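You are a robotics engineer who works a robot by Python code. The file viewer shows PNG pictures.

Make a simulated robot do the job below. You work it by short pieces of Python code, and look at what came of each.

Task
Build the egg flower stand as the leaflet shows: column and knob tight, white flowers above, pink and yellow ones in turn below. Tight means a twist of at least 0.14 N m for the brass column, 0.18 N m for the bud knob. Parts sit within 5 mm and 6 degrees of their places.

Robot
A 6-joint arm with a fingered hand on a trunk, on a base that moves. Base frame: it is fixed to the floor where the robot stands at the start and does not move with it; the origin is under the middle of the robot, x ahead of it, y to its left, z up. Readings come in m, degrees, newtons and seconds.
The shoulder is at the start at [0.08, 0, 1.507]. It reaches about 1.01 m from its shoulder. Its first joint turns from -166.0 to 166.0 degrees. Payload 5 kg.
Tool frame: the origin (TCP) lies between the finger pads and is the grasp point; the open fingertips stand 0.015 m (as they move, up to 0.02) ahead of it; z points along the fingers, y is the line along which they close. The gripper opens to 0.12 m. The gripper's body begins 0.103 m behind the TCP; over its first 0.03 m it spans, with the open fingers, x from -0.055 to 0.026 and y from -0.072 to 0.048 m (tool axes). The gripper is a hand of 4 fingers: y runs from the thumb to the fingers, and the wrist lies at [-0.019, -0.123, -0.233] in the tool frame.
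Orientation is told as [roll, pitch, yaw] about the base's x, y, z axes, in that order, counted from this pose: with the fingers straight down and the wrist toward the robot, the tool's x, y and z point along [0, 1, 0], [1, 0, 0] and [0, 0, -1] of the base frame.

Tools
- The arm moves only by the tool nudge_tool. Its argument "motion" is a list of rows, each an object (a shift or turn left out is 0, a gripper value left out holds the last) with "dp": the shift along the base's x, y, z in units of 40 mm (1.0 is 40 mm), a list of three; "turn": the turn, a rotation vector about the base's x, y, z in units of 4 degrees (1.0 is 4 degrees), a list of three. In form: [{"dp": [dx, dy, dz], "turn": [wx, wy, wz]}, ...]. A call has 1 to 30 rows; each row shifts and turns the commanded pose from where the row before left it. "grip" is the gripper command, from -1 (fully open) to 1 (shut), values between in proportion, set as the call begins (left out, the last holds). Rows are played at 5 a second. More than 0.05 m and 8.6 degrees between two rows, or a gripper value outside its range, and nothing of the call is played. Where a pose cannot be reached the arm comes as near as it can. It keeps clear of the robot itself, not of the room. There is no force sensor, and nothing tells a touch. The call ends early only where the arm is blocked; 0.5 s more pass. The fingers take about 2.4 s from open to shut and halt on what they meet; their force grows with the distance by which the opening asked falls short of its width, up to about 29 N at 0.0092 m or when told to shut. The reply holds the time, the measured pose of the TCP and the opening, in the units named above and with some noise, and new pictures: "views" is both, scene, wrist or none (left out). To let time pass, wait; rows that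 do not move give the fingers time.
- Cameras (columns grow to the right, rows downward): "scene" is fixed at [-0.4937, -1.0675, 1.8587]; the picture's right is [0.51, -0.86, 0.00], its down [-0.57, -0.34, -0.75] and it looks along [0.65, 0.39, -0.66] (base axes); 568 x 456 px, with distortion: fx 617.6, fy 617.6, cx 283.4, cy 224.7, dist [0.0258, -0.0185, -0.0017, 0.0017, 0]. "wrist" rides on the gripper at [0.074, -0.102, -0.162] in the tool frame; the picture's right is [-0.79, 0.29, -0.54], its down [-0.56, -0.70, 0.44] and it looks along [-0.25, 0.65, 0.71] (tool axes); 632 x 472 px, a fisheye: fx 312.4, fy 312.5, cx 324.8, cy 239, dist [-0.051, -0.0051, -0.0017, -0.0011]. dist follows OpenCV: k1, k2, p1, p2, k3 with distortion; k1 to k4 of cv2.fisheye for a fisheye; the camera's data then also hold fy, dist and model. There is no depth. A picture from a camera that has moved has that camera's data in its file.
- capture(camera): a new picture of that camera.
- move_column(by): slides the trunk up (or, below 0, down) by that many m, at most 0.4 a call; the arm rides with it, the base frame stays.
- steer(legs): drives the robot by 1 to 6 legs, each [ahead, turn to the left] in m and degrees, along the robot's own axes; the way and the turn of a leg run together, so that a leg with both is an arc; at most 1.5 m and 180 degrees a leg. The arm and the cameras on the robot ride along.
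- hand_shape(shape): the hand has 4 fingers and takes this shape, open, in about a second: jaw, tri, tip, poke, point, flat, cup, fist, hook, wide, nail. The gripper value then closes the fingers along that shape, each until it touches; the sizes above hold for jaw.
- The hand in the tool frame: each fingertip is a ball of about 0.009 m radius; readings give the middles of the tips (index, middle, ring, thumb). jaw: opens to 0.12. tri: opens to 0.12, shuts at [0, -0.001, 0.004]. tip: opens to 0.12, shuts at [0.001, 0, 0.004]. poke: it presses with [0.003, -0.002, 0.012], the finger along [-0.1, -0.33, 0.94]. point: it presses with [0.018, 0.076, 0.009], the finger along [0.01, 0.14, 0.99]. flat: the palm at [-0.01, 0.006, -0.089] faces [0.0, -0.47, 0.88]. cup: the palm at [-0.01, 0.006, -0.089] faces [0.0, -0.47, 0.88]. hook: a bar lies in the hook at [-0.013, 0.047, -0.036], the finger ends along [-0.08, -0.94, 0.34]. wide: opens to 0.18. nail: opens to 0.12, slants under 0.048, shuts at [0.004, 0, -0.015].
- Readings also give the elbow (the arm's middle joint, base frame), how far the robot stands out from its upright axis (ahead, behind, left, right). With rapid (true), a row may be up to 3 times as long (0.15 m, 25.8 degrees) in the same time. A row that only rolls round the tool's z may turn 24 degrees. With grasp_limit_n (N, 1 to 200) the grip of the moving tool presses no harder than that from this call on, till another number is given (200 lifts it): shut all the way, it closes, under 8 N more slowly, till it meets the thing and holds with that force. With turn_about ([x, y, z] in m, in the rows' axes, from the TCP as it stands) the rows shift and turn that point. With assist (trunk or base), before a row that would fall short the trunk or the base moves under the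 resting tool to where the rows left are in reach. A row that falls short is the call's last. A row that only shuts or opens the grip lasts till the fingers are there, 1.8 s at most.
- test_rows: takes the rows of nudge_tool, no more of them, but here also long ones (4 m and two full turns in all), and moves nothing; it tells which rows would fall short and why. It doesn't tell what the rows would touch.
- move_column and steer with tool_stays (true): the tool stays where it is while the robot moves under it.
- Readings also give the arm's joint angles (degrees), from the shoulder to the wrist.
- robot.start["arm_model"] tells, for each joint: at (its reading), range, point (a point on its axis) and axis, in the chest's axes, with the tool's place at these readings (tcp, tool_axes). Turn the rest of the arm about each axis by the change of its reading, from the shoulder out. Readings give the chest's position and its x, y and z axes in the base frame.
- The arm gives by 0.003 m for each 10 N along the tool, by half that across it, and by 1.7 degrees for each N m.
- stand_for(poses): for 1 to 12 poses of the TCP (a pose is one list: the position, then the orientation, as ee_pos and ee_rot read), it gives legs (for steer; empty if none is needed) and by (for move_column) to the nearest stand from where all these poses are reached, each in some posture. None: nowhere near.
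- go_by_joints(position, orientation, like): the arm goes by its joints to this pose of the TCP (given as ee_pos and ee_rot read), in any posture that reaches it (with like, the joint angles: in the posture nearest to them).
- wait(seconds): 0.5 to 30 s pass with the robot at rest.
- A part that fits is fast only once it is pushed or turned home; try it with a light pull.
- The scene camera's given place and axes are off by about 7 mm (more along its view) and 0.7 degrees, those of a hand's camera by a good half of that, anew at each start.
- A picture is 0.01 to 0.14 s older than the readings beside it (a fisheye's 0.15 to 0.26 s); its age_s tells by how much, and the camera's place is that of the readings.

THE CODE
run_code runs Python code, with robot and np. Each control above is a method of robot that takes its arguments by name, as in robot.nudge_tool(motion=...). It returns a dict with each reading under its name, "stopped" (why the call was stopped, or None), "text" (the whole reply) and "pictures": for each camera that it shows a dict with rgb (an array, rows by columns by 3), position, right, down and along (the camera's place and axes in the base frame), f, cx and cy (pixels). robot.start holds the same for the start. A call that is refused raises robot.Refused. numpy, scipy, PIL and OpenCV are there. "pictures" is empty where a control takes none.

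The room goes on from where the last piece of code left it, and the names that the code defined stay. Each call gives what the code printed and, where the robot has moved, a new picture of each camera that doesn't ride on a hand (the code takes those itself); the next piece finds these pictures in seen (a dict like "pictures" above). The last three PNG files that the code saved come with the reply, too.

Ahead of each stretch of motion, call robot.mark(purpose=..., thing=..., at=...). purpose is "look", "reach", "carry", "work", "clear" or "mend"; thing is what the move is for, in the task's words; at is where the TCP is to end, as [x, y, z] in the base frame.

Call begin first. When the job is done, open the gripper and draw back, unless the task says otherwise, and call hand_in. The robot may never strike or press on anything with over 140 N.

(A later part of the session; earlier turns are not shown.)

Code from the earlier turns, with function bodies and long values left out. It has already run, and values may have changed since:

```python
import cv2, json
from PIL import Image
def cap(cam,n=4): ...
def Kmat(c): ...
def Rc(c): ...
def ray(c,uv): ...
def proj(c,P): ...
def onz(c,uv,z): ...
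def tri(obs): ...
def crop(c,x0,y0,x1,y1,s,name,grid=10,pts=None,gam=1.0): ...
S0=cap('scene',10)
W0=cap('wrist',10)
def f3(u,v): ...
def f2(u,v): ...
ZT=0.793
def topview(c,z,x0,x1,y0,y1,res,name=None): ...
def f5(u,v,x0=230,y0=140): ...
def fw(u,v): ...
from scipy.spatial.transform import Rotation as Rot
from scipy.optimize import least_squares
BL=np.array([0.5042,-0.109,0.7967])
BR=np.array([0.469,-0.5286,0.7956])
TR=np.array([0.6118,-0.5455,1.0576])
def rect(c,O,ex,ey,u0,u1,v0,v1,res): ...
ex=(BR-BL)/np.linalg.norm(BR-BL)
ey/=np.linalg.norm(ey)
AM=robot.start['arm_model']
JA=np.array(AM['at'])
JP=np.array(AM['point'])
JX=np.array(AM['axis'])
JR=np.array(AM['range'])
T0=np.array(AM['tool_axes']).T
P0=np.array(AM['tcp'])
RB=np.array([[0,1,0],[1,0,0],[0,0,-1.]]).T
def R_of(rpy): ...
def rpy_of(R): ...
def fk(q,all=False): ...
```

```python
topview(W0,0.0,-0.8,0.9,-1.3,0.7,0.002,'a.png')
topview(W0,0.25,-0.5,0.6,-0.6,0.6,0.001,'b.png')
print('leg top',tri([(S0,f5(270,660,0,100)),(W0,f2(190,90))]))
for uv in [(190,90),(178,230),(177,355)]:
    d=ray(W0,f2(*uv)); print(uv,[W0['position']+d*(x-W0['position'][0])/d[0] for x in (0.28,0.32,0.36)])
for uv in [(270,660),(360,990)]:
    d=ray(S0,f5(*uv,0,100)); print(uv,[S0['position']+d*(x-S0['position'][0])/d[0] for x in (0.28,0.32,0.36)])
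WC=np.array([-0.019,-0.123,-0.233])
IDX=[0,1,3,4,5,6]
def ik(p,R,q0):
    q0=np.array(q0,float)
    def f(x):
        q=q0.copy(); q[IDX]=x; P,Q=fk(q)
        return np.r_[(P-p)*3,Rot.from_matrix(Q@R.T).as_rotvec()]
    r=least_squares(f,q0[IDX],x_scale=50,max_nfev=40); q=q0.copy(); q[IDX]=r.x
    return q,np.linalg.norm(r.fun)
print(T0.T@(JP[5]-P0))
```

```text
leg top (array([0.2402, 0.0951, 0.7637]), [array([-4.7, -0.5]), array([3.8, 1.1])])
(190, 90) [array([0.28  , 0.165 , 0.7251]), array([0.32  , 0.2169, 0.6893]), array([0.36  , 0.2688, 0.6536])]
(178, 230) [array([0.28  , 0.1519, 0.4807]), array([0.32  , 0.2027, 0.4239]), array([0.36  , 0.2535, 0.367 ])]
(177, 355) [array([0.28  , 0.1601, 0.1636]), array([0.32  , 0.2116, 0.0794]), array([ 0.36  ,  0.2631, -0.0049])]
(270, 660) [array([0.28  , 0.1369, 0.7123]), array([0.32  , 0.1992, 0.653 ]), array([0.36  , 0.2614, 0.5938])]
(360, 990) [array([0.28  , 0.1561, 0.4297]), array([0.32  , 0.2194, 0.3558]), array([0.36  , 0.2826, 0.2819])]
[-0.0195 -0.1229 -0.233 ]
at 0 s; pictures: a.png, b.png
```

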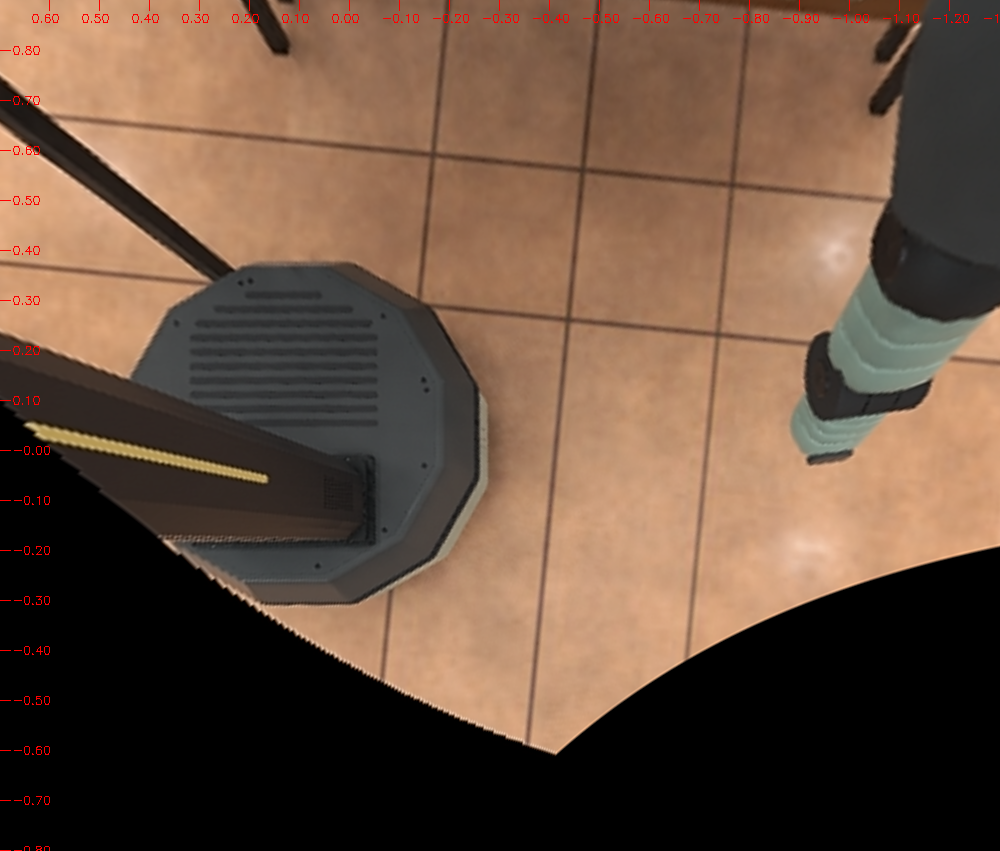

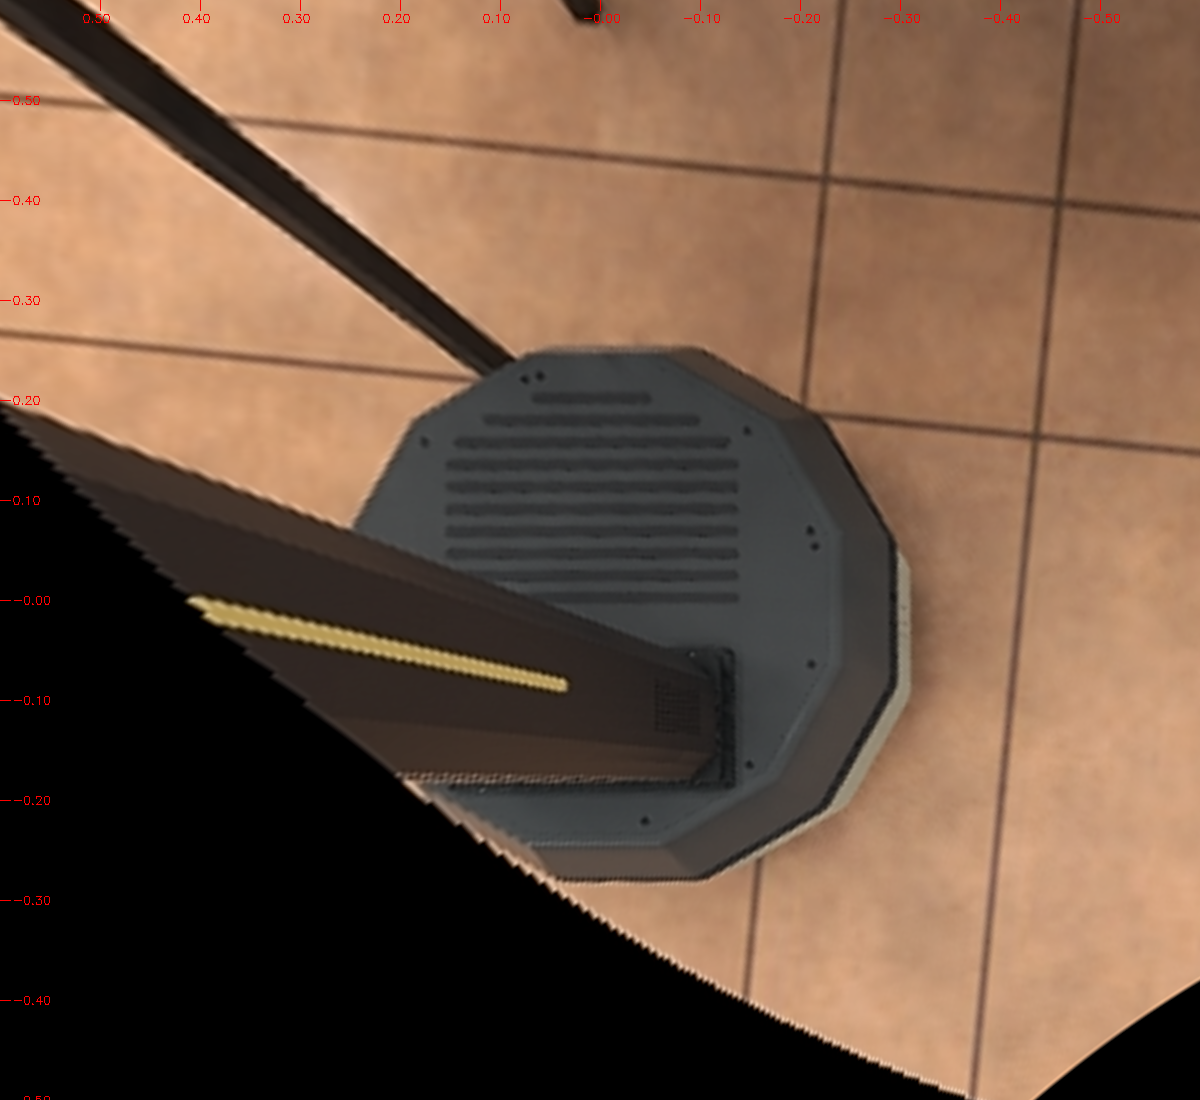

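```python
from scipy.spatial.transform import Slerp
from scipy.interpolate import PchipInterpolator, CubicSpline
LAST=dict(robot.start); LOG=[]
CMD={'p':np.array(robot.start['ee_pos'],float),'R':R_of([0,0,0])}
def chest():
    return np.array(LAST['chest position']),np.array(LAST['chest axes']).T
def ikw(p,R,q0=None,ch=None):
    cp,cR=chest() if ch is None else ch
    q,e=ik(cR.T@(np.array(p)-cp),cR.T@R,LAST['joint angles'] if q0 is None else q0)
    return q,e
def margin(q): return min(np.min((q-JR[:,0])[IDX]),np.min((JR[:,1]-q)[IDX]))
def asR(o): 
    o=np.array(o,float); return o if o.shape==(3,3) else R_of(o)
def path(wps,v=0.035,w=6.5,start=None,ease=True):
    """smooth path through waypoints [(p,R)], returns list of poses (one per row)"""
    p0,R0=(CMD['p'],CMD['R']) if start is None else start
    P=[np.array(p0,float)]+[np.array(a,float) for a,b in wps]; Rs=[R0]+[asR(b) for a,b in wps]
    L=[max(np.linalg.norm(P[i+1]-P[i])/v,np.degrees(Rot.from_matrix(Rs[i+1]@Rs[i].T).magnitude())/w,1e-3) for i in range(len(wps))]
    s=np.r_[0,np.cumsum(L)]; fp=PchipInterpolator(s,np.array(P)); fr=Slerp(s,Rot.from_matrix(np.array(Rs)))
    ss=np.linspace(0,s[-1],600); pp=fp(ss); rr=fr(ss)
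    dl=np.maximum(np.linalg.norm(np.diff(pp,axis=0),axis=1)/v,np.degrees((rr[1:]*rr[:-1].inv()).magnitude())/w)+1e-9
    cl=np.r_[0,np.cumsum(dl)]; n=max(1,int(np.ceil(cl[-1]-1e-3)))
    wt=np.ones(n)
    if ease and n>=3: wt=np.ones(n+1); wt[0]=wt[-1]=0.5
    tt=np.cumsum(wt)/wt.sum()*cl[-1]; st=np.clip(np.interp(tt,cl,ss),0,s[-1]); st[-1]=s[-1]
    return [(fp(x),fr(x).as_matrix()) for x in st]
def rows_of(poses,start=None):
    p,R=(CMD['p'],CMD['R']) if start is None else start; rows=[]
    for P,Q in poses:
        rows.append({'dp':[float(x) for x in (P-p)/0.04],'turn':[float(x) for x in np.degrees(Rot.from_matrix(Q@R.T).as_rotvec())/4]}); p,R=P,Q
    return rows
def check(poses,q0=None,ch=None,verbose=False):
    q=np.array(LAST['joint angles'] if q0 is None else q0,float); m=1e9; em=0; Q=[]
    for P,R in poses:
        q,e=ikw(P,R,q,ch); m=min(m,margin(q)); em=max(em,e); Q.append(q)
        if verbose: print(P.round(3),rpy_of(R).round(0),q.round(0),round(e,4))
    return round(m,1),round(em,4),np.array(Q)
def upd(r):
    global LAST
    LAST=r; LOG.append({k:v for k,v in r.items() if k not in('pictures','text')})
def rep():
    r=LAST; R=R_of(r['ee_rot'])
    print('t',r['t'],'pos',r['ee_pos'],'rot',r['ee_rot'],'w',r['gripper_width'],'err mm',((np.array(r['ee_pos'])-CMD['p'])*1000).round(1),'deg',np.degrees(Rot.from_matrix(R@CMD['R'].T).as_rotvec()).round(2),'q',r['joint angles'],'stopped',r['stopped'])
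def run(poses,**kw):
    n=len(poses); k=int(np.ceil(n/30)); 
    for part in np.array_split(np.arange(n),k):
        ps=[poses[i] for i in part]
        r=robot.nudge_tool(motion=rows_of(ps),**kw); upd(r)
        CMD['p'],CMD['R']=np.array(ps[-1][0]),ps[-1][1]
        if r['stopped']:
            print(r['text']); rep(); raise RuntimeError('stopped')
    rep(); return r
ps=path([([0.2,-0.55,1.15],[0,0,-20]),([0.62,-0.42,1.26],[0,0,-15])])
print(len(ps),check(ps,verbose=True)[:2])
print(robot.test_rows(motion=rows_of(ps))['text'])
```

```text
[-0.069 -0.516  0.988] [ 0.  0. -1.] [ 117.   34.    0.   68.   37. -115. -104.] 0.0
[-0.042 -0.524  1.008] [ 0.  0. -3.] [ 115.   33.    0.   73.   38. -116.  -98.] 0.0
[-0.015 -0.53   1.028] [ 0.  0. -5.] [ 112.   32.    0.   78.   40. -116.  -91.] 0.0
[ 0.013 -0.536  1.048] [ 0.  0. -7.] [ 109.   32.    0.   82.   41. -116.  -85.] 0.0
[ 0.042 -0.541  1.067] [ 0.  0. -9.] [ 107.   31.    0.   86.   42. -116.  -79.] 0.0
[ 0.071 -0.544  1.085] [  0.   0. -11.] [ 104.   31.    0.   89.   42. -116.  -72.] 0.0
[ 0.1   -0.547  1.103] [  0.   0. -13.] [ 101.   31.    0.   93.   42. -115.  -67.] 0.0
[ 0.131 -0.549  1.119] [  0.   0. -15.] [  98.   31.    0.   96.   41. -115.  -61.] 0.0
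[ 0.162 -0.55   1.134] [  0.   0. -17.] [  94.   32.    0.   98.   40. -114.  -55.] 0.0
[ 0.193 -0.55   1.147] [  0.   0. -20.] [  91.   32.    0.  100.   38. -113.  -50.] 0.0
[ 0.226 -0.549  1.16 ] [  0.   0. -20.] [  87.   33.    0.  101.   37. -113.  -47.] 0.0
[ 0.258 -0.547  1.172] [  0.   0. -19.] [  84.   34.    0.  101.   36. -113.  -44.] 0.0
[ 0.29  -0.543  1.183] [  0.   0. -19.] [  80.   35.    0.  101.   35. -112.  -41.] 0.0
[ 0.323 -0.537  1.194] [  0.   0. -18.] [  77.   36.    0.  101.   34. -112.  -38.] 0.0
[ 0.355 -0.529  1.204] [  0.   0. -18.] [  73.   38.    0.  101.   32. -112.  -36.] 0.0
[ 0.387 -0.52   1.214] [  0.   0. -18.] [  70.   39.    0.  101.   31. -112.  -33.] 0.0
[ 0.418 -0.51   1.223] [  0.   0. -17.] [  66.   40.    0.  101.   29. -111.  -31.] 0.0
[ 0.45  -0.499  1.231] [  0.   0. -17.] [  63.   41.    0.  100.   28. -111.  -29.] 0.0
[ 0.481 -0.486  1.238] [  0.   0. -17.] [  59.   42.    0.   99.   26. -110.  -27.] 0.0
[ 0.512 -0.473  1.245] [  0.   0. -16.] [  56.   43.    0.   98.   24. -109.  -25.] 0.0
[ 0.543 -0.459  1.25 ] [  0.   0. -16.] [  53.   45.    0.   96.   22. -108.  -23.] 0.0
[ 0.574 -0.444  1.255] [  0.   0. -16.] [  49.   46.    0.   94.   20. -107.  -22.] 0.0
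[ 0.605 -0.428  1.259] [  0.   0. -15.] [  46.   47.    0.   92.   19. -106.  -20.] 0.0
[ 0.62 -0.42  1.26] [  0.   0. -15.] [  44.   48.    0.   91.   18. -105.  -20.] 0.0
24 (np.float64(-1.1), np.float64(0.0))
would fall short: row 2, 4 (row 2: joint 5 at its end (1 is at the shoulder); short by 0.012 m and 1.0 degrees; another posture of the arm reaches the last pose; with assist the robot looks for a place from which the rows are in reach)
fingertips at the last pose, as now bent (base frame): [[0.688, -0.429, 1.257], [0.683, -0.45, 1.256], [0.678, -0.471, 1.261], [0.554, -0.401, 1.259]]
at 0 s; pictures: scene
```

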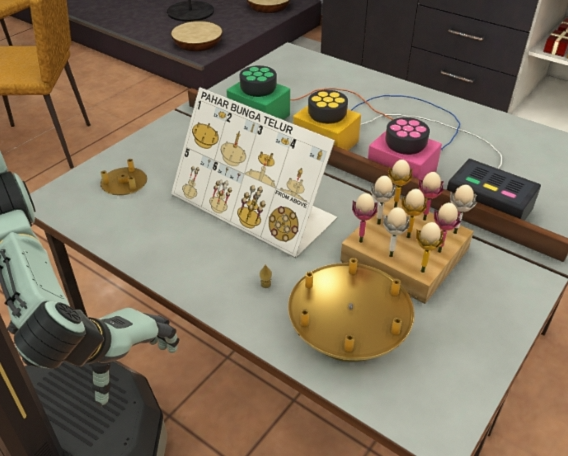

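```python
PICS={'S0':S0,'W0':W0}
def snap(name,n=4,scene=False):
    c=cap('wrist',n); c['ee_pos']=np.array(LAST['ee_pos']); c['ee_rot']=np.array(LAST['ee_rot']); c['cmd_p']=CMD['p'].copy(); c['cmd_R']=CMD['R'].copy(); c['tips']=LAST['fingertips']; c['w']=LAST['gripper_width']
    PICS[name]=c
    if scene:
        s=cap('scene',n); PICS[name+'s']=s
    return c
def show(c,name,s=2): Image.fromarray(cv2.resize(c['rgb'],None,fx=s,fy=s,interpolation=cv2.INTER_CUBIC)).save(name)
A=([0.17,-0.57,1.14],[0,0,-45]); B=([0.63,-0.42,1.26],[0,0,-20])
p1=path([A]); m=check(p1); print(m[:2])
p2=path([([0.42,-0.52,1.23],[0,0,-33]),B],start=p1[-1]); print(check(p2,m[2][-1])[:2])
t=robot.test_rows(motion=rows_of(p1+p2))['text']; print(t)
if 'fall short' not in t or 'no row' in t:
    robot.mark(purpose='look',thing='brass column',at=B[0])
    run(p1); show(snap('W1'),'a.png')
    run(p2); show(snap('W2'),'b.png')
```

```text
(np.float64(0.6), np.float64(0.0))
(np.float64(5.4), np.float64(0.0))
every row is in reach
fingertips at the last pose, as now bent (base frame): [[0.697, -0.434, 1.257], [0.69, -0.455, 1.256], [0.683, -0.476, 1.261], [0.565, -0.395, 1.259]]
t 2.5 pos [0.1712, -0.566, 1.1408] rot [0.2, 0.0, -44.9] w 0.1196 err mm [1.2 4.  0.8] deg [ 0.14 -0.14  0.1 ] q [91.2, 27.8, 0.0, 106.6, 26.8, -105.2, -32.3] stopped None
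t 6.2 pos [0.6295, -0.4187, 1.2624] rot [-0.3, 0.3, -20.2] w 0.1196 err mm [-0.5  1.3  2.4] deg [-0.18  0.38 -0.2 ] q [42.6, 48.3, 0.0, 90.6, 13.4, -103.9, -15.1] stopped None
at 6 s; pictures: scene, a.png, b.png
```

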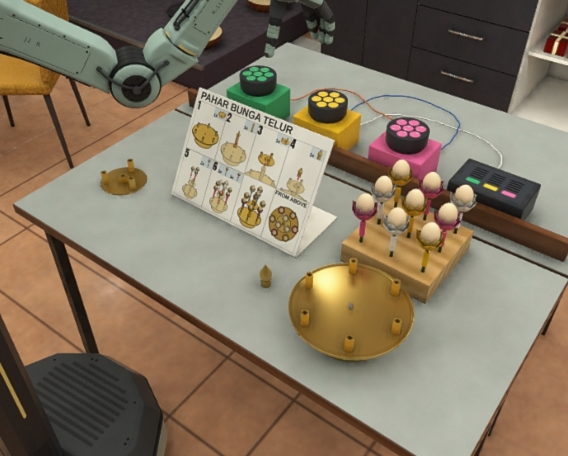

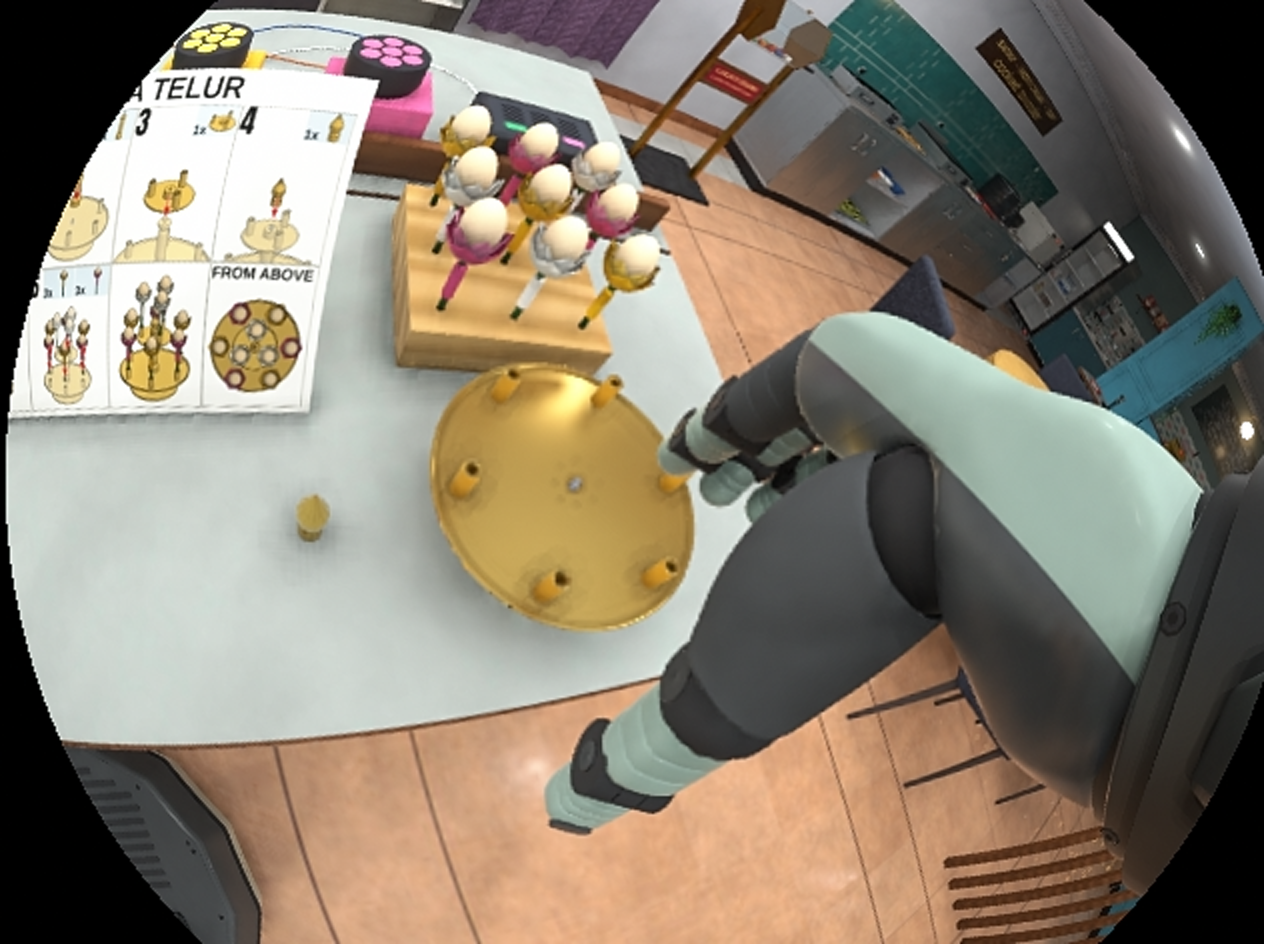

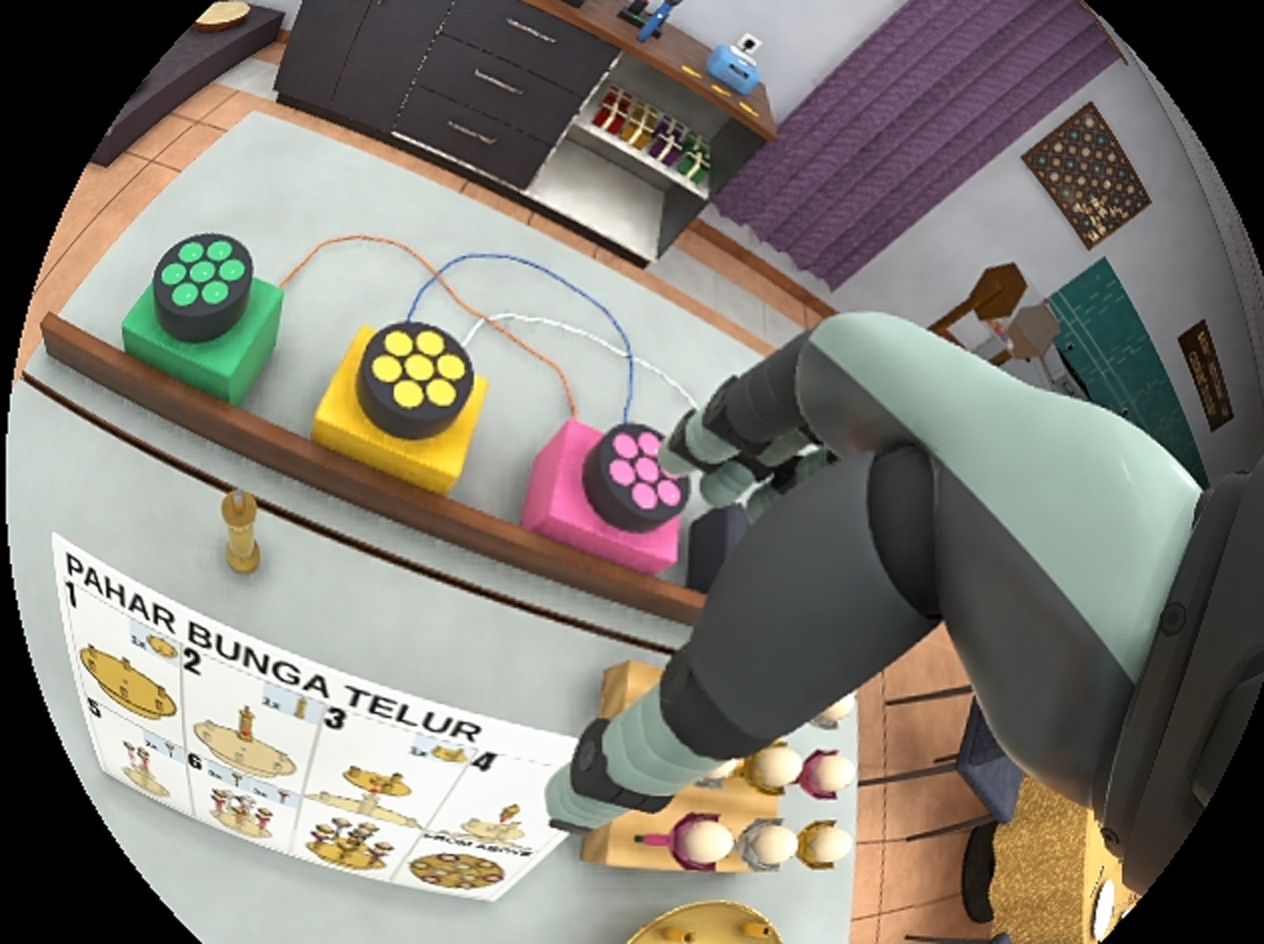

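```python
W1=PICS['W1'];W2=PICS['W2']
crop(W2,90,230,150,300,14,'a.png',10)
crop(W1,205,170,360,325,8,'b.png',10)
crop(W1,185,40,345,195,8,'c.png',10)
print(onz(W2,f2(243,560),ZT))
for c in (W0,W1,W2):
    R=R_of(c.get('ee_rot',[0.1,0,0])); p=c.get('ee_pos',np.array(robot.start['ee_pos']))
    print(R.T@(c['position']-p),(R.T@Rc(c)).T.ravel())
print(LAST['text'])
```

```text
[ 0.7595 -0.2336  0.793 ]
[ 0.0753 -0.1012 -0.1613] [-0.7887  0.2877 -0.5434 -0.5601 -0.7007  0.4419 -0.2536  0.6529  0.7138]
[ 0.0748 -0.1005 -0.1607] [-0.7884  0.2897 -0.5428 -0.5608 -0.7009  0.4406 -0.2527  0.6518  0.715 ]
[ 0.073  -0.1006 -0.1602] [-0.7893  0.2884 -0.5419 -0.5598 -0.7004  0.4426 -0.252   0.6529  0.7144]
t: 6.2
ee_pos: [0.6295, -0.4187, 1.2624]
ee_rot: [-0.3, 0.3, -20.2]
gripper_width: 0.1196
shape: jaw
fingertips: [[0.008, 0.0685, 0.0031], [-0.014, 0.0689, 0.0042], [-0.0362, 0.0691, -0.0002], [-0.0001, -0.0688, 0.0022]]
joint angles: [42.6, 48.3, 0.0, 90.6, 13.4, -103.9, -15.1]
elbow: [0.3242, -0.2221, 1.2643]
joints allow a turn about the tool's z of: [80.0, -80.0]
trunk travel left (down, up): [-0.786, 0.054]
robot x, y, heading: [-0.0027, -0.0017, -0.0]
stands out: [0.715, 0.296, 0.338, 0.493]
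chest position: [-0.0001, -0.0004, 1.5063]
chest axes: [[1.0, 0.0, 0.0001], [0.0, 1.0, 0.0003], [-0.0001, -0.0003, 1.0]]
at 6 s; pictures: a.png, b.png, c.png
```

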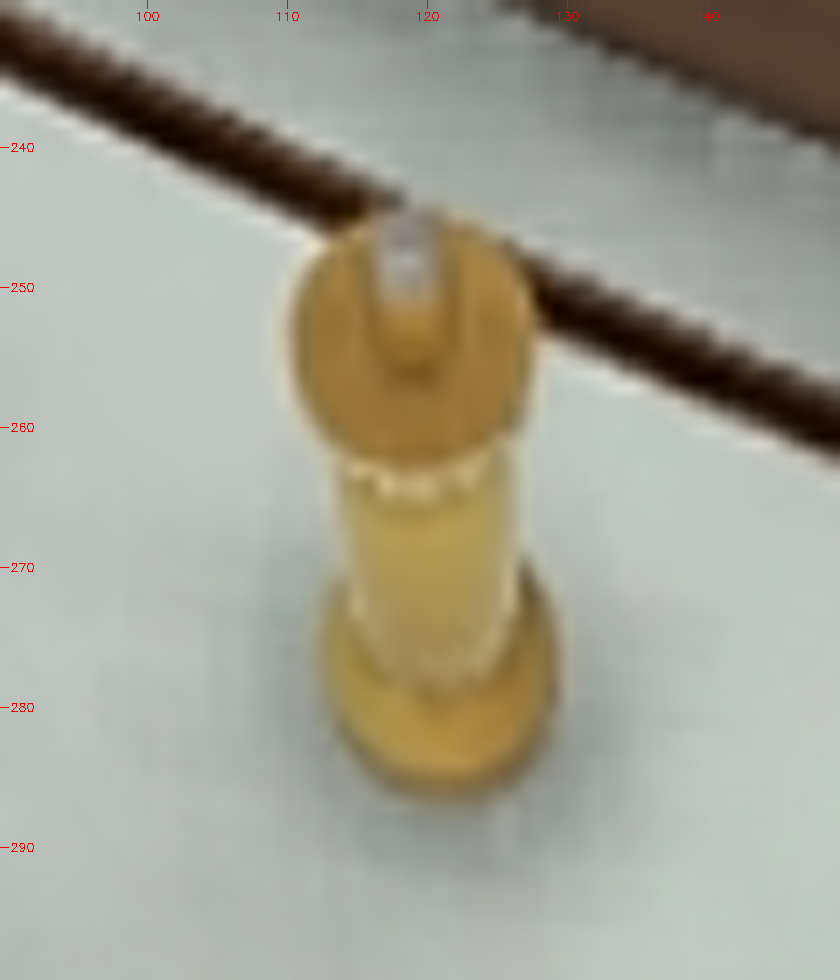

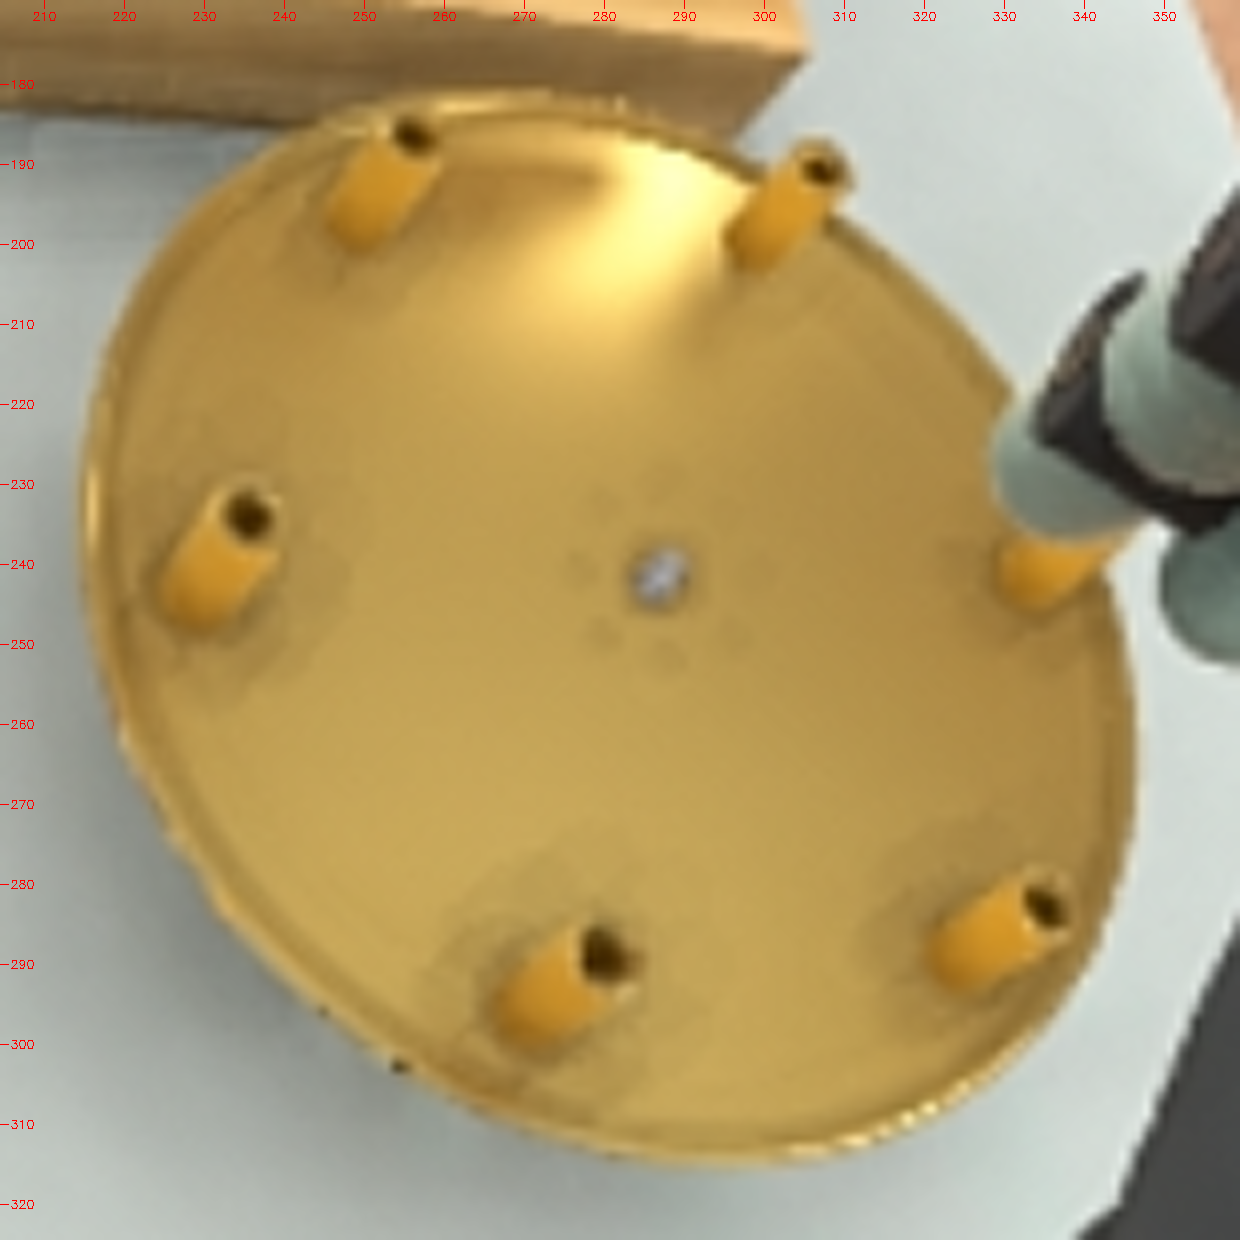

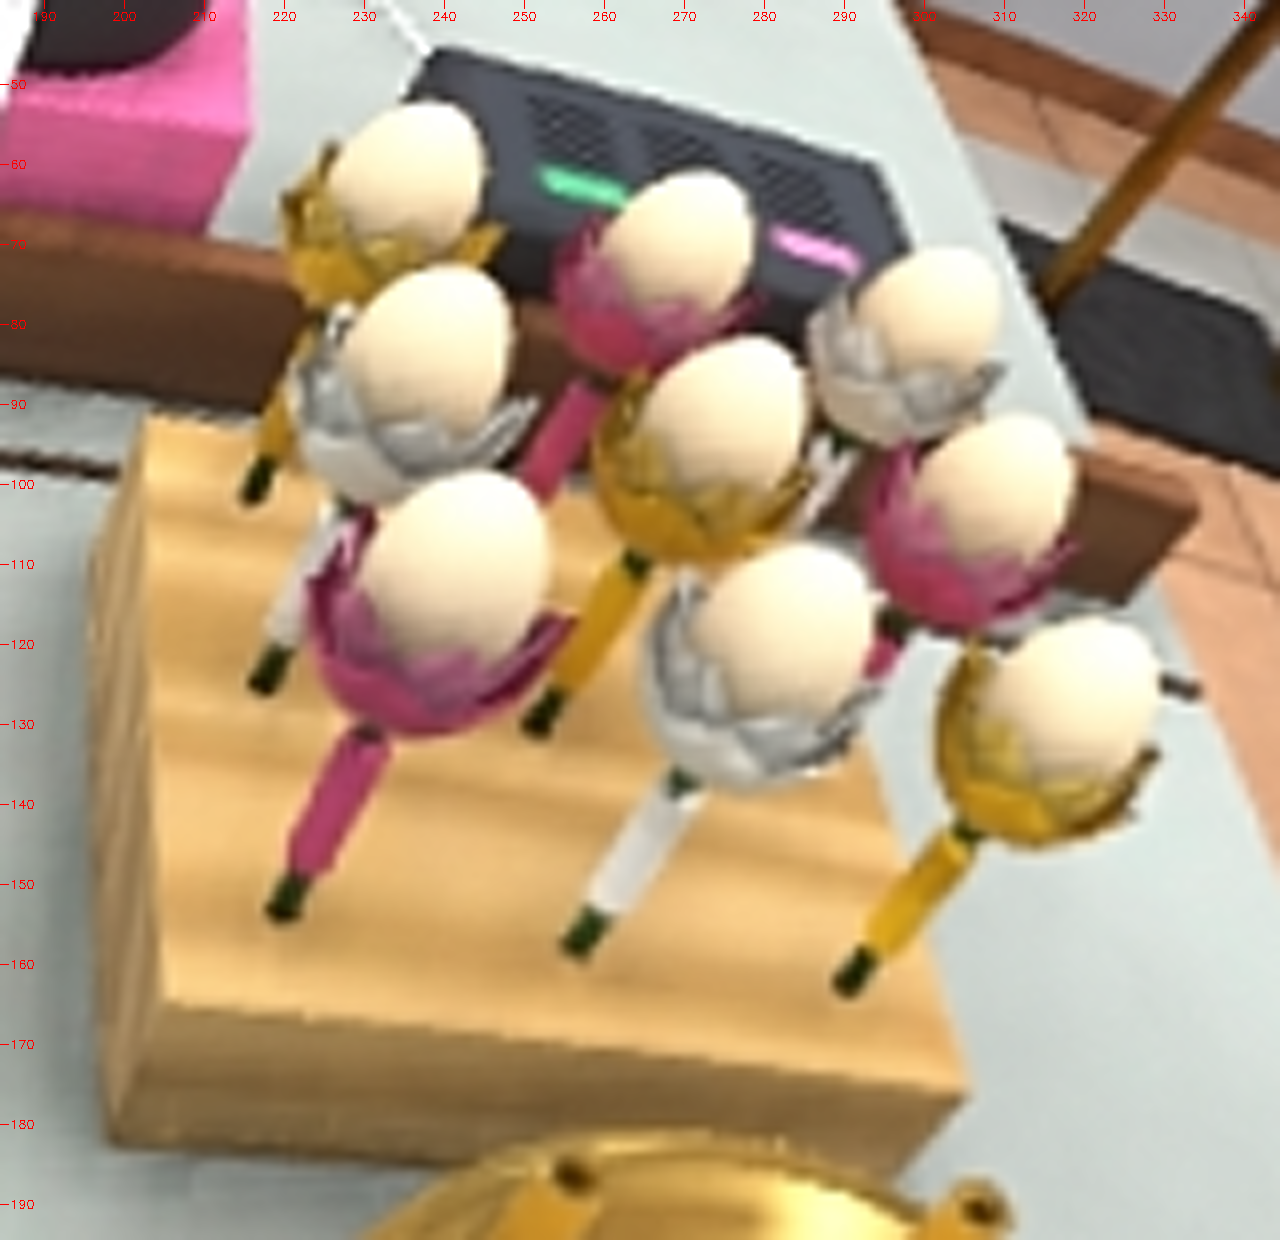

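```python
crop(W2,20,100,360,300,4,'a.png',20)
crop(S0,215,50,465,190,5,'b.png',20)
crop(W2,230,310,450,472,6,'c.png',20)
```

```text
at 6 s; pictures: a.png, b.png, c.png
```

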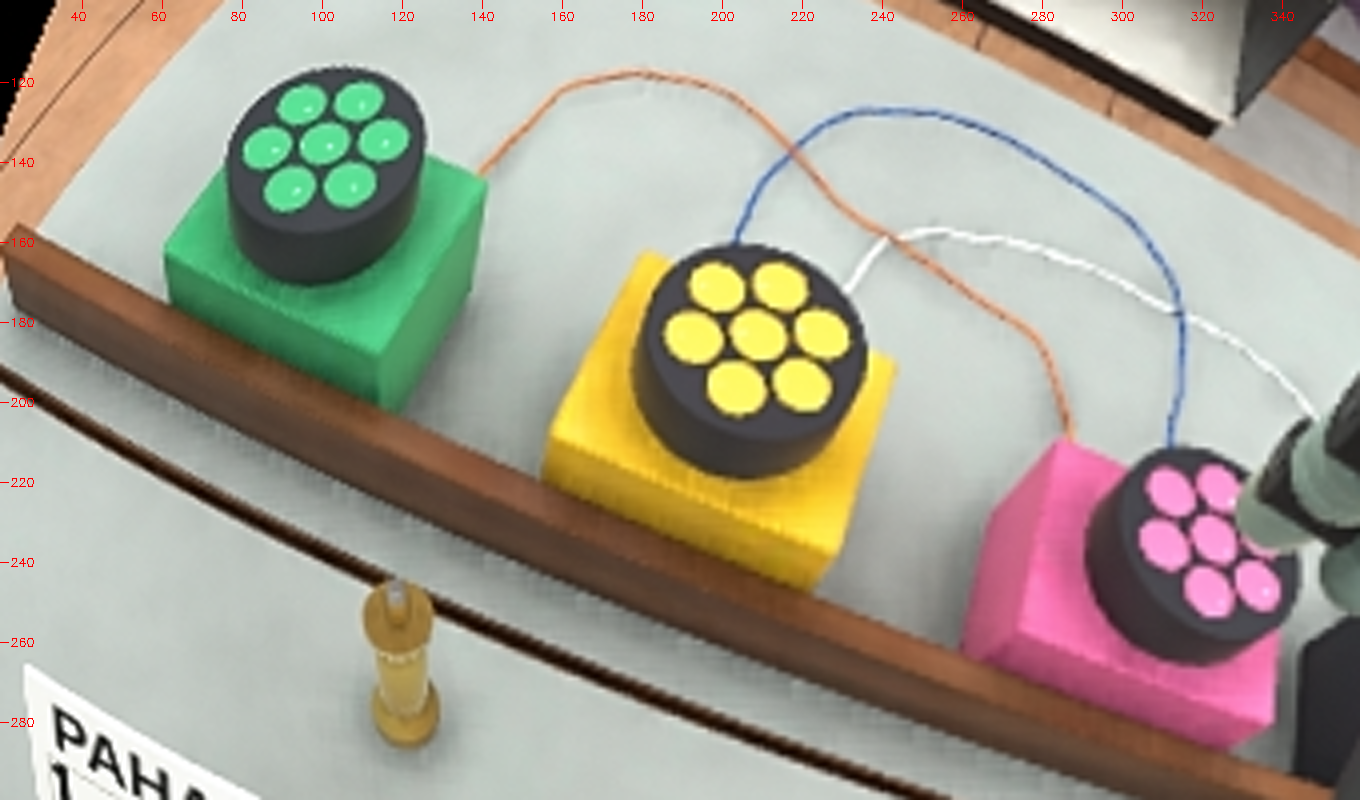

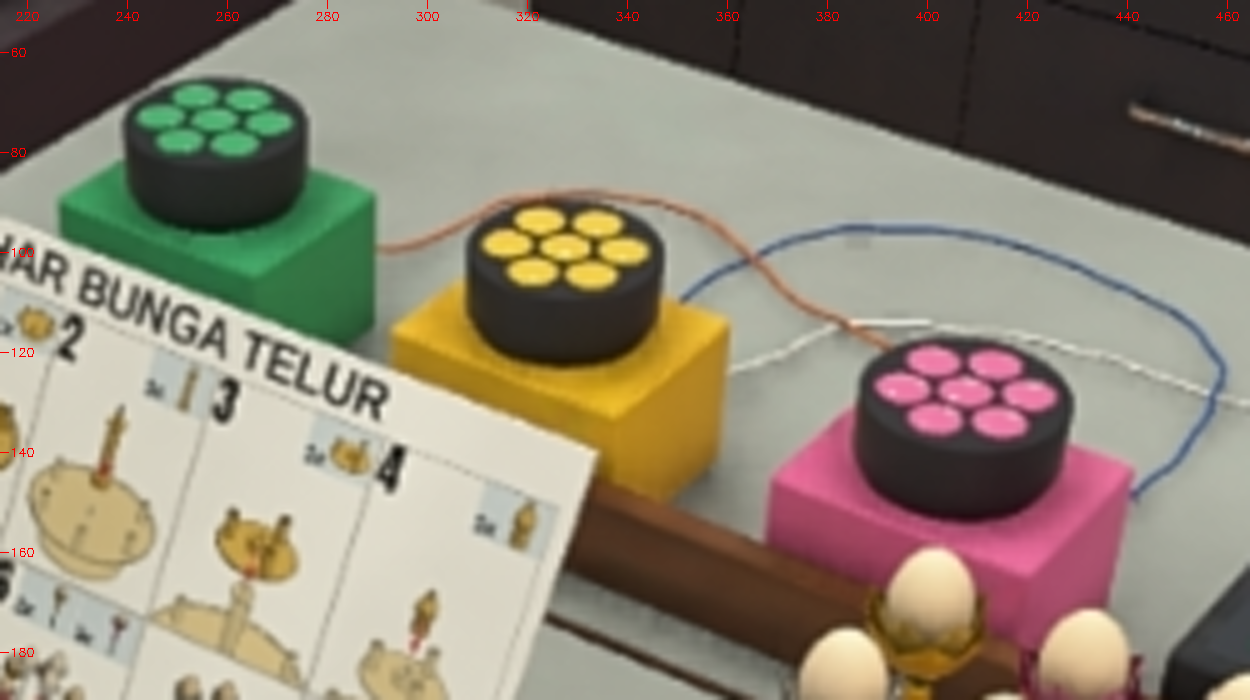

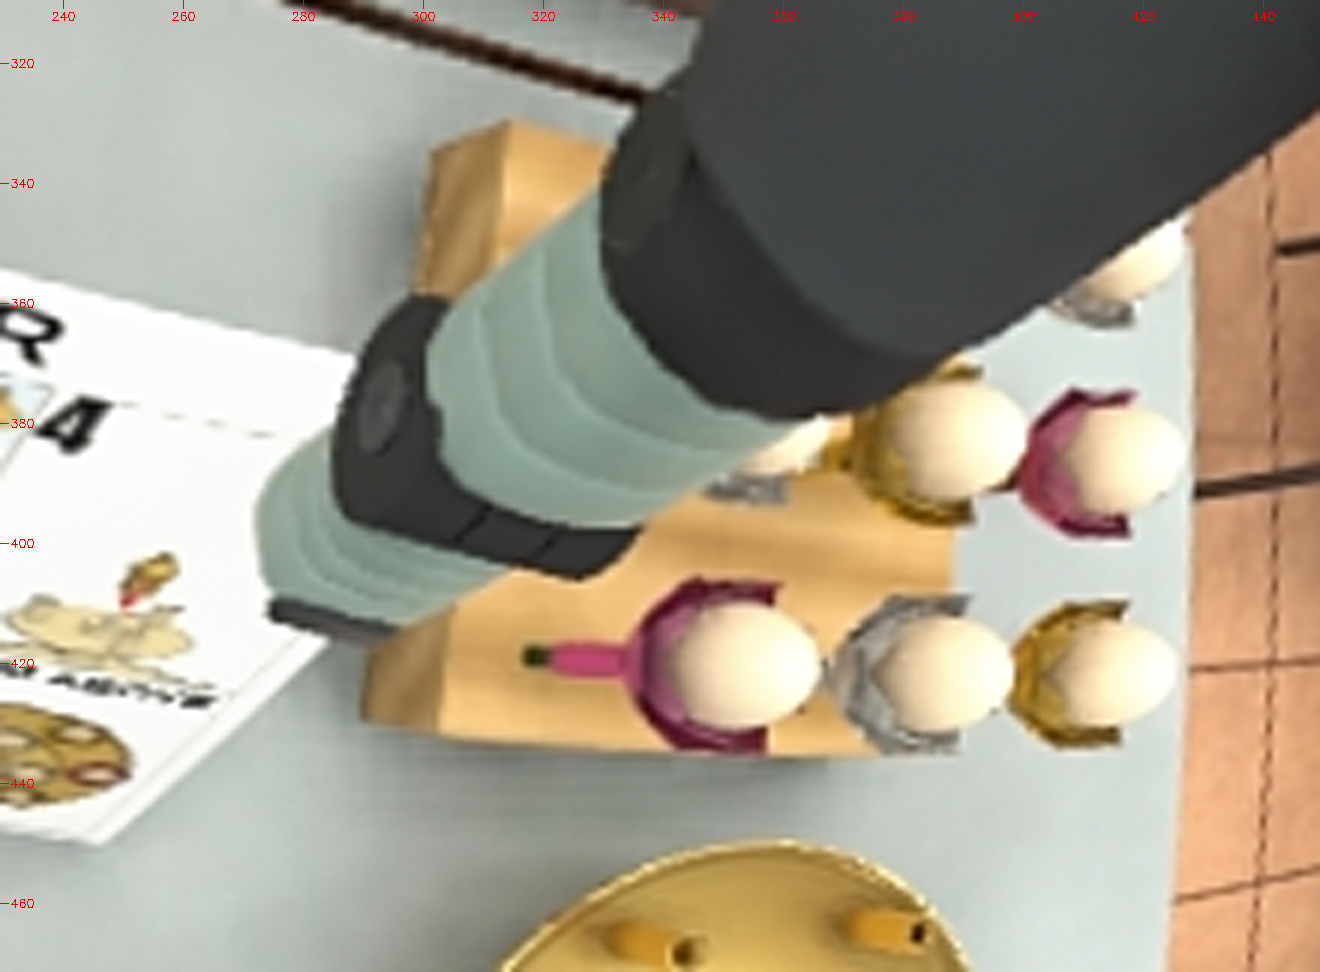

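```python
def cv_(u,v,x0,y0,s): return np.array([(u+.5)/s-.5+x0,(v+.5)/s-.5+y0])
def darkc(c,uv,r=2.6,sign=1):
    g=c['f32'].mean(2)*sign; uv=np.array(uv,float)
    for it in range(4):
        x0,y0=int(round(uv[0]))-8,int(round(uv[1]))-8
        ys,xs=np.mgrid[max(y0,0):min(y0+17,g.shape[0]),max(x0,0):min(x0+17,g.shape[1])]
        m=np.hypot(xs-uv[0],ys-uv[1])<=r; gg=g[ys,xs]
        th=gg[m].min()+0.6*(np.percentile(gg[m],85)-gg[m].min()); w=np.clip(th-gg,0,None)*m
        uv=np.array([(w*xs).sum(),(w*ys).sum()])/w.sum()
    return uv
OBS=[]
def ob(pic,name,uv,sig=0.4): OBS.append((pic,name,np.array(uv,float),sig))
# sockets L0..L5: azimuth 25,85,145,205,265,325
for n,uv in zip(['L0','L1','L2','L3','L4','L5'],[(617,604),(397,673),(374,861),(599,988),(838,905),(833,711)]): ob('S0',n,darkc(S0,f5(*uv)),0.2)
for n,uv in zip(['L0','L1','L2','L3','L5'],[(411,134),(249,517),(603,957),(1043,908),(821,170)]): ob('W1',n,darkc(W1,cv_(*uv,205,170,8),3.5),0.2)
for n,uv in zip(['L0','L5'],[(683,953),(918,933)]): ob('W2',n,darkc(W2,cv_(*uv,230,310,6)),0.3)
for n,a,b in [('G',(215,119),(324,143)),('Y',(565,247),(759,334)),('P',(966,391),(1213,539))]:
    ob('S0',n,cv_(*a,215,50,5),0.25); ob('W2',n,cv_(*b,20,100,4),0.25)
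ob('W1','Y',f2(213,39),0.6); ob('W1','P',f2(389,49),0.6)
for n,a,b in [('gb1',(60,203),(164,254)),('gb2',(375,194),(487,181)),('gb3',(254,276),(379,350)),('yb1',(391,326),(551,431)),('yb2',(729,321),(897,367)),('yb3',(616,416),(837,556)),('pb1',(772,477),(1020,628)),('pb3',(1030,570),(1274,722))]:
    ob('S0',n,cv_(*a,215,50,5),0.5); ob('W2',n,cv_(*b,20,100,4),0.5)
ob('S0','leafBL',f3(515,582),.5);ob('W0','leafBL',f2(453,67),.5)
ob('S0','leafBR',f5(325,583),.5);ob('W0','leafBR',f2(714,260),.6);ob('W1','leafBR',f2(308,411),.5);ob('W2','leafBR',cv_(100,843,230,310,6),.5)
ob('S0','leafTR',cv_(598,454,215,50,5),.4);ob('W0','leafTR',fw(1128,146),.5);ob('W1','leafTR',f2(379,79),.5)
ob('S0','leafTL',f3(598,263),.5);ob('W2','leafTL',cv_(23,663,20,100,4),.5)
ob('S0','knobtip',f5(178,622),.5);ob('W0','knobtip',fw(893,391),.6);ob('W1','knobtip',f2(316,494),.6)
ob('S0','rackFL',f5(561,517),.4);ob('W1','rackFL',cv_(164,1000,185,40,8),.4);ob('W2','rackFL',cv_(439,735,230,310,6),.4)
ob('S0','rackFR',f5(994,733),.4);ob('W1','rackFR',cv_(970,1095,185,40,8),.4)
ob('W1','rackBL',cv_(146,416,185,40,8),.4);ob('W2','rackBL',cv_(510,120,230,310,6),.4);ob('W0','rackBL',fw(1068,327),.6)
ob('W1','rackFLb',cv_(108,1143,185,40,8),.5);ob('W2','rackFLb',cv_(360,719,230,310,6),.5);ob('W0','rackFLb',fw(994,446),.6)
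for n,a,b in [('st00',(655,503),(284,906)),('st01',(806,576),(579,942)),('st02',(965,653),(851,981)),('st10',(745,413),(265,679)),('st11',(892,481),(539,722))]:
    ob('S0',n,f5(*a),.4); ob('W1',n,cv_(*b,185,40,8),.4)
ob('W2','st00',cv_(534,656,230,310,6),.4)
ob('S0','stud',f5(604,831),.4);ob('W1','stud',cv_(659,576,205,170,8),.4)
CAL={'s':np.zeros(6),'w':np.zeros(6)}
def corr(c,cal=None):
    cal=cal or CAL; d=cal['w'] if c['model']=='fisheye' else cal['s']
    R=Rc(c); o=dict(c); o['position']=c['position']+R@d[:3]; Q=R@Rot.from_rotvec(d[3:]).as_matrix()
    o['right'],o['down'],o['along']=Q[:,0],Q[:,1],Q[:,2]; return o
PT={}
def ba(verbose=True,extra=None):
    names=sorted({o[1] for o in OBS if sum(p[1]==o[1] for p in OBS)>1})
    X0=[tri([(corr(PICS[p]),uv) for p,n_,uv,s in OBS if n_==n])[0] for n in names]
    pics=sorted({o[0] for o in OBS})
    grp={p:[(names.index(n),uv,s) for p_,n,uv,s in OBS if p_==p and n in names] for p in pics}
    def f(x):
        cal={'s':x[:6],'w':x[6:12]}; X=x[12:].reshape(-1,3); r=[]
        for p in pics:
            g=grp[p]
            if not g: continue
            e=proj(corr(PICS[p],cal),X[[a[0] for a in g]]).reshape(-1,2)-np.array([a[1] for a in g])
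            r.append((e/np.array([a[2] for a in g])[:,None]).ravel())
        r.append(x[:6]/[.005,.005,.008,.008,.008,.008]); r.append(x[6:12]/[.003,.003,.004,.005,.005,.005])
        if extra: r.append(extra(dict(zip(names,X))))
        return np.concatenate(r)
    s=least_squares(f,np.r_[CAL['s'],CAL['w'],np.ravel(X0)],loss='soft_l1',f_scale=1.5,x_scale=0.001)
    CAL['s'],CAL['w']=s.x[:6],s.x[6:12]; PT.update(zip(names,s.x[12:].reshape(-1,3)))
    sd=np.sqrt(np.diag(np.linalg.inv(s.jac.T@s.jac)))
    print('cal s',CAL['s']*1000,'\ncal w',CAL['w']*1000,'\nsd',(sd[:12]*1000).round(1),'rms',np.sqrt(np.mean(s.fun**2)))
    if verbose:
        for i,n in enumerate(names): print(n,PT[n],(sd[12+3*i:15+3*i]*1000).round(1),[(p,tuple((proj(corr(PICS[p]),PT[n])-uv).round(1).tolist())) for p,n_,uv,s_ in OBS if n_==n])
def ex1(X):
    L=[X[k] for k in X if k[0]=='L' and len(k)==2]; z=np.array([a[2] for a in L])
    st=np.array([X[k][2] for k in X if k.startswith('st') and k!='stud'])
    return np.r_[(z-z.mean())/0.0004,(st-st.mean())/0.001,(X['G'][2]-X['Y'][2])/0.0005,(X['P'][2]-X['Y'][2])/0.0005,(X['leafTL'][2]-X['leafTR'][2])/0.0005,(X['leafBL'][2]-X['leafBR'][2])/0.0005]
ba(extra=ex1)
```

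```text
cal s [-4.537  -0.9459  1.5026  0.4002  2.7454  1.7002] 
cal w [ 1.5032  1.5276  0.5438 -2.4708  7.0904  4.2052] 
sd [2.8 3.6 3.4 2.2 1.7 1.9 2.4 1.8 2.7 2.1 2.2 0.8] rms 0.4353165853998969
G [ 0.9669 -0.1061  0.9528] [1.8 1.9 3.9] [('S0', (-0.0, 0.1)), ('W2', (0.0, -0.1))]
L0 [ 0.4206 -0.6998  0.9036] [1.1 1.9 3.4] [('S0', (-0.1, 0.0)), ('W1', (0.0, -0.0)), ('W2', (0.1, -0.1))]
L1 [ 0.3343 -0.6368  0.9037] [1.  1.8 3.4] [('S0', (-0.0, 0.1)), ('W1', (-0.0, -0.1))]
L2 [ 0.2367 -0.6801  0.9036] [1.1 1.8 3.4] [('S0', (0.0, -0.0)), ('W1', (-0.0, 0.0))]
L3 [ 0.2252 -0.7866  0.9037] [1.2 1.9 3.4] [('S0', (-0.0, 0.0)), ('W1', (-0.0, -0.0))]
L5 [ 0.4091 -0.8063  0.9036] [1.2 2.  3.4] [('S0', (0.0, -0.0)), ('W1', (-0.0, 0.0)), ('W2', (0.1, 0.1))]
P [ 0.912  -0.622   0.9527] [1.4 2.3 3.8] [('S0', (-0.1, 0.0)), ('W2', (0.0, -0.1)), ('W1', (1.4, 0.8))]
Y [ 0.9397 -0.3642  0.9527] [1.5 2.  3.8] [('S0', (0.2, -0.1)), ('W2', (-0.2, 0.1)), ('W1', (0.7, -1.1))]
gb1 [ 0.9107 -0.0249  0.8993] [3.5 3.3 5.5] [('S0', (-0.0, -0.0)), ('W2', (0.0, -0.0))]
gb2 [ 1.023  -0.1893  0.899 ] [4.2 2.6 5.6] [('S0', (0.3, -0.1)), ('W2', (-0.2, 0.1))]
gb3 [ 0.8989 -0.1763  0.8985] [2.9 2.3 5. ] [('S0', (0.2, -0.0)), ('W2', (-0.1, 0.0))]
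knobtip [ 0.3462 -0.5183  0.8646] [1.6 1.8 3.6] [('S0', (0.2, 0.1)), ('W0', (0.3, -0.0)), ('W1', (-0.4, 0.2))]
leafBL [ 0.4957 -0.1204  0.8062] [2.5 2.8 3.5] [('S0', (0.0, 0.3)), ('W0', (0.1, -0.4))]
leafBR [ 0.4555 -0.5332  0.8062] [1.3 1.8 3.5] [('S0', (-0.0, -0.1)), ('W0', (-0.1, 0.3)), ('W1', (-0.0, 0.0)), ('W2', (0.0, -0.1))]
leafTL [ 0.6467 -0.1316  1.0633] [1.3 1.7 3.5] [('S0', (0.1, -0.1)), ('W2', (-0.0, 0.0))]
leafTR [ 0.6052 -0.5498  1.0634] [2.1 2.1 3.5] [('S0', (0.2, -0.3)), ('W0', (0.4, -0.1)), ('W1', (-0.3, 0.8))]
pb1 [ 0.8574 -0.5382  0.9004] [1.8 2.3 4.1] [('S0', (0.0, -0.0)), ('W2', (-0.0, 0.0))]
pb3 [ 0.8413 -0.694   0.9038] [1.8 2.5 4. ] [('S0', (-0.0, 0.0)), ('W2', (0.0, -0.0))]
rackBL [ 0.7318 -0.6601  0.859 ] [1.4 2.4 3.8] [('W1', (-0.0, -0.0)), ('W2', (-0.2, -0.0)), ('W0', (0.7, 0.2))]
rackFL [ 0.5047 -0.6334  0.8587] [1.2 2.  3.6] [('S0', (-0.1, -0.2)), ('W1', (0.1, 0.2)), ('W2', (0.0, -0.2))]
rackFLb [ 0.5052 -0.6339  0.8014] [1.4 1.9 3.7] [('W1', (0.0, -0.1)), ('W2', (0.3, 0.1)), ('W0', (-0.6, -0.0))]
rackFR [ 0.4773 -0.8605  0.8576] [1.7 2.2 3.8] [('S0', (0.1, -0.2)), ('W1', (-0.0, 0.2))]
st00 [ 0.5332 -0.6692  0.8612] [1.2 2.  3.6] [('S0', (-0.0, 0.1)), ('W1', (-0.1, -0.0)), ('W2', (0.0, 0.0))]
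st01 [ 0.5237 -0.7507  0.861 ] [1.6 2.1 3.7] [('S0', (-0.0, -0.0)), ('W1', (0.1, -0.0))]
st02 [ 0.5136 -0.8324  0.8612] [1.6 2.2 3.7] [('S0', (0.0, -0.0)), ('W1', (-0.0, 0.0))]
st10 [ 0.6152 -0.6792  0.8611] [1.7 2.1 3.7] [('S0', (-0.0, 0.1)), ('W1', (0.0, -0.1))]
st11 [ 0.6051 -0.7604  0.8612] [1.7 2.2 3.7] [('S0', (0.0, 0.1)), ('W1', (-0.0, -0.0))]
stud [ 0.3233 -0.7433  0.8745] [1.3 2.  3.6] [('S0', (0.0, -0.0)), ('W1', (-0.0, 0.0))]
yb1 [ 0.8834 -0.2803  0.9035] [2.4 2.1 4.6] [('S0', (-0.0, 0.0)), ('W2', (0.0, -0.0))]
yb2 [ 0.9899 -0.4492  0.9034] [2.6 2.3 4.5] [('S0', (0.0, -0.0)), ('W2', (-0.0, 0.0))]
yb3 [ 0.8668 -0.4367  0.9013] [2.  2.1 4.3] [('S0', (-0.1, 0.1)), ('W2', (0.1, -0.1))]
at 6 s; pictures: none, as the robot has not moved
```

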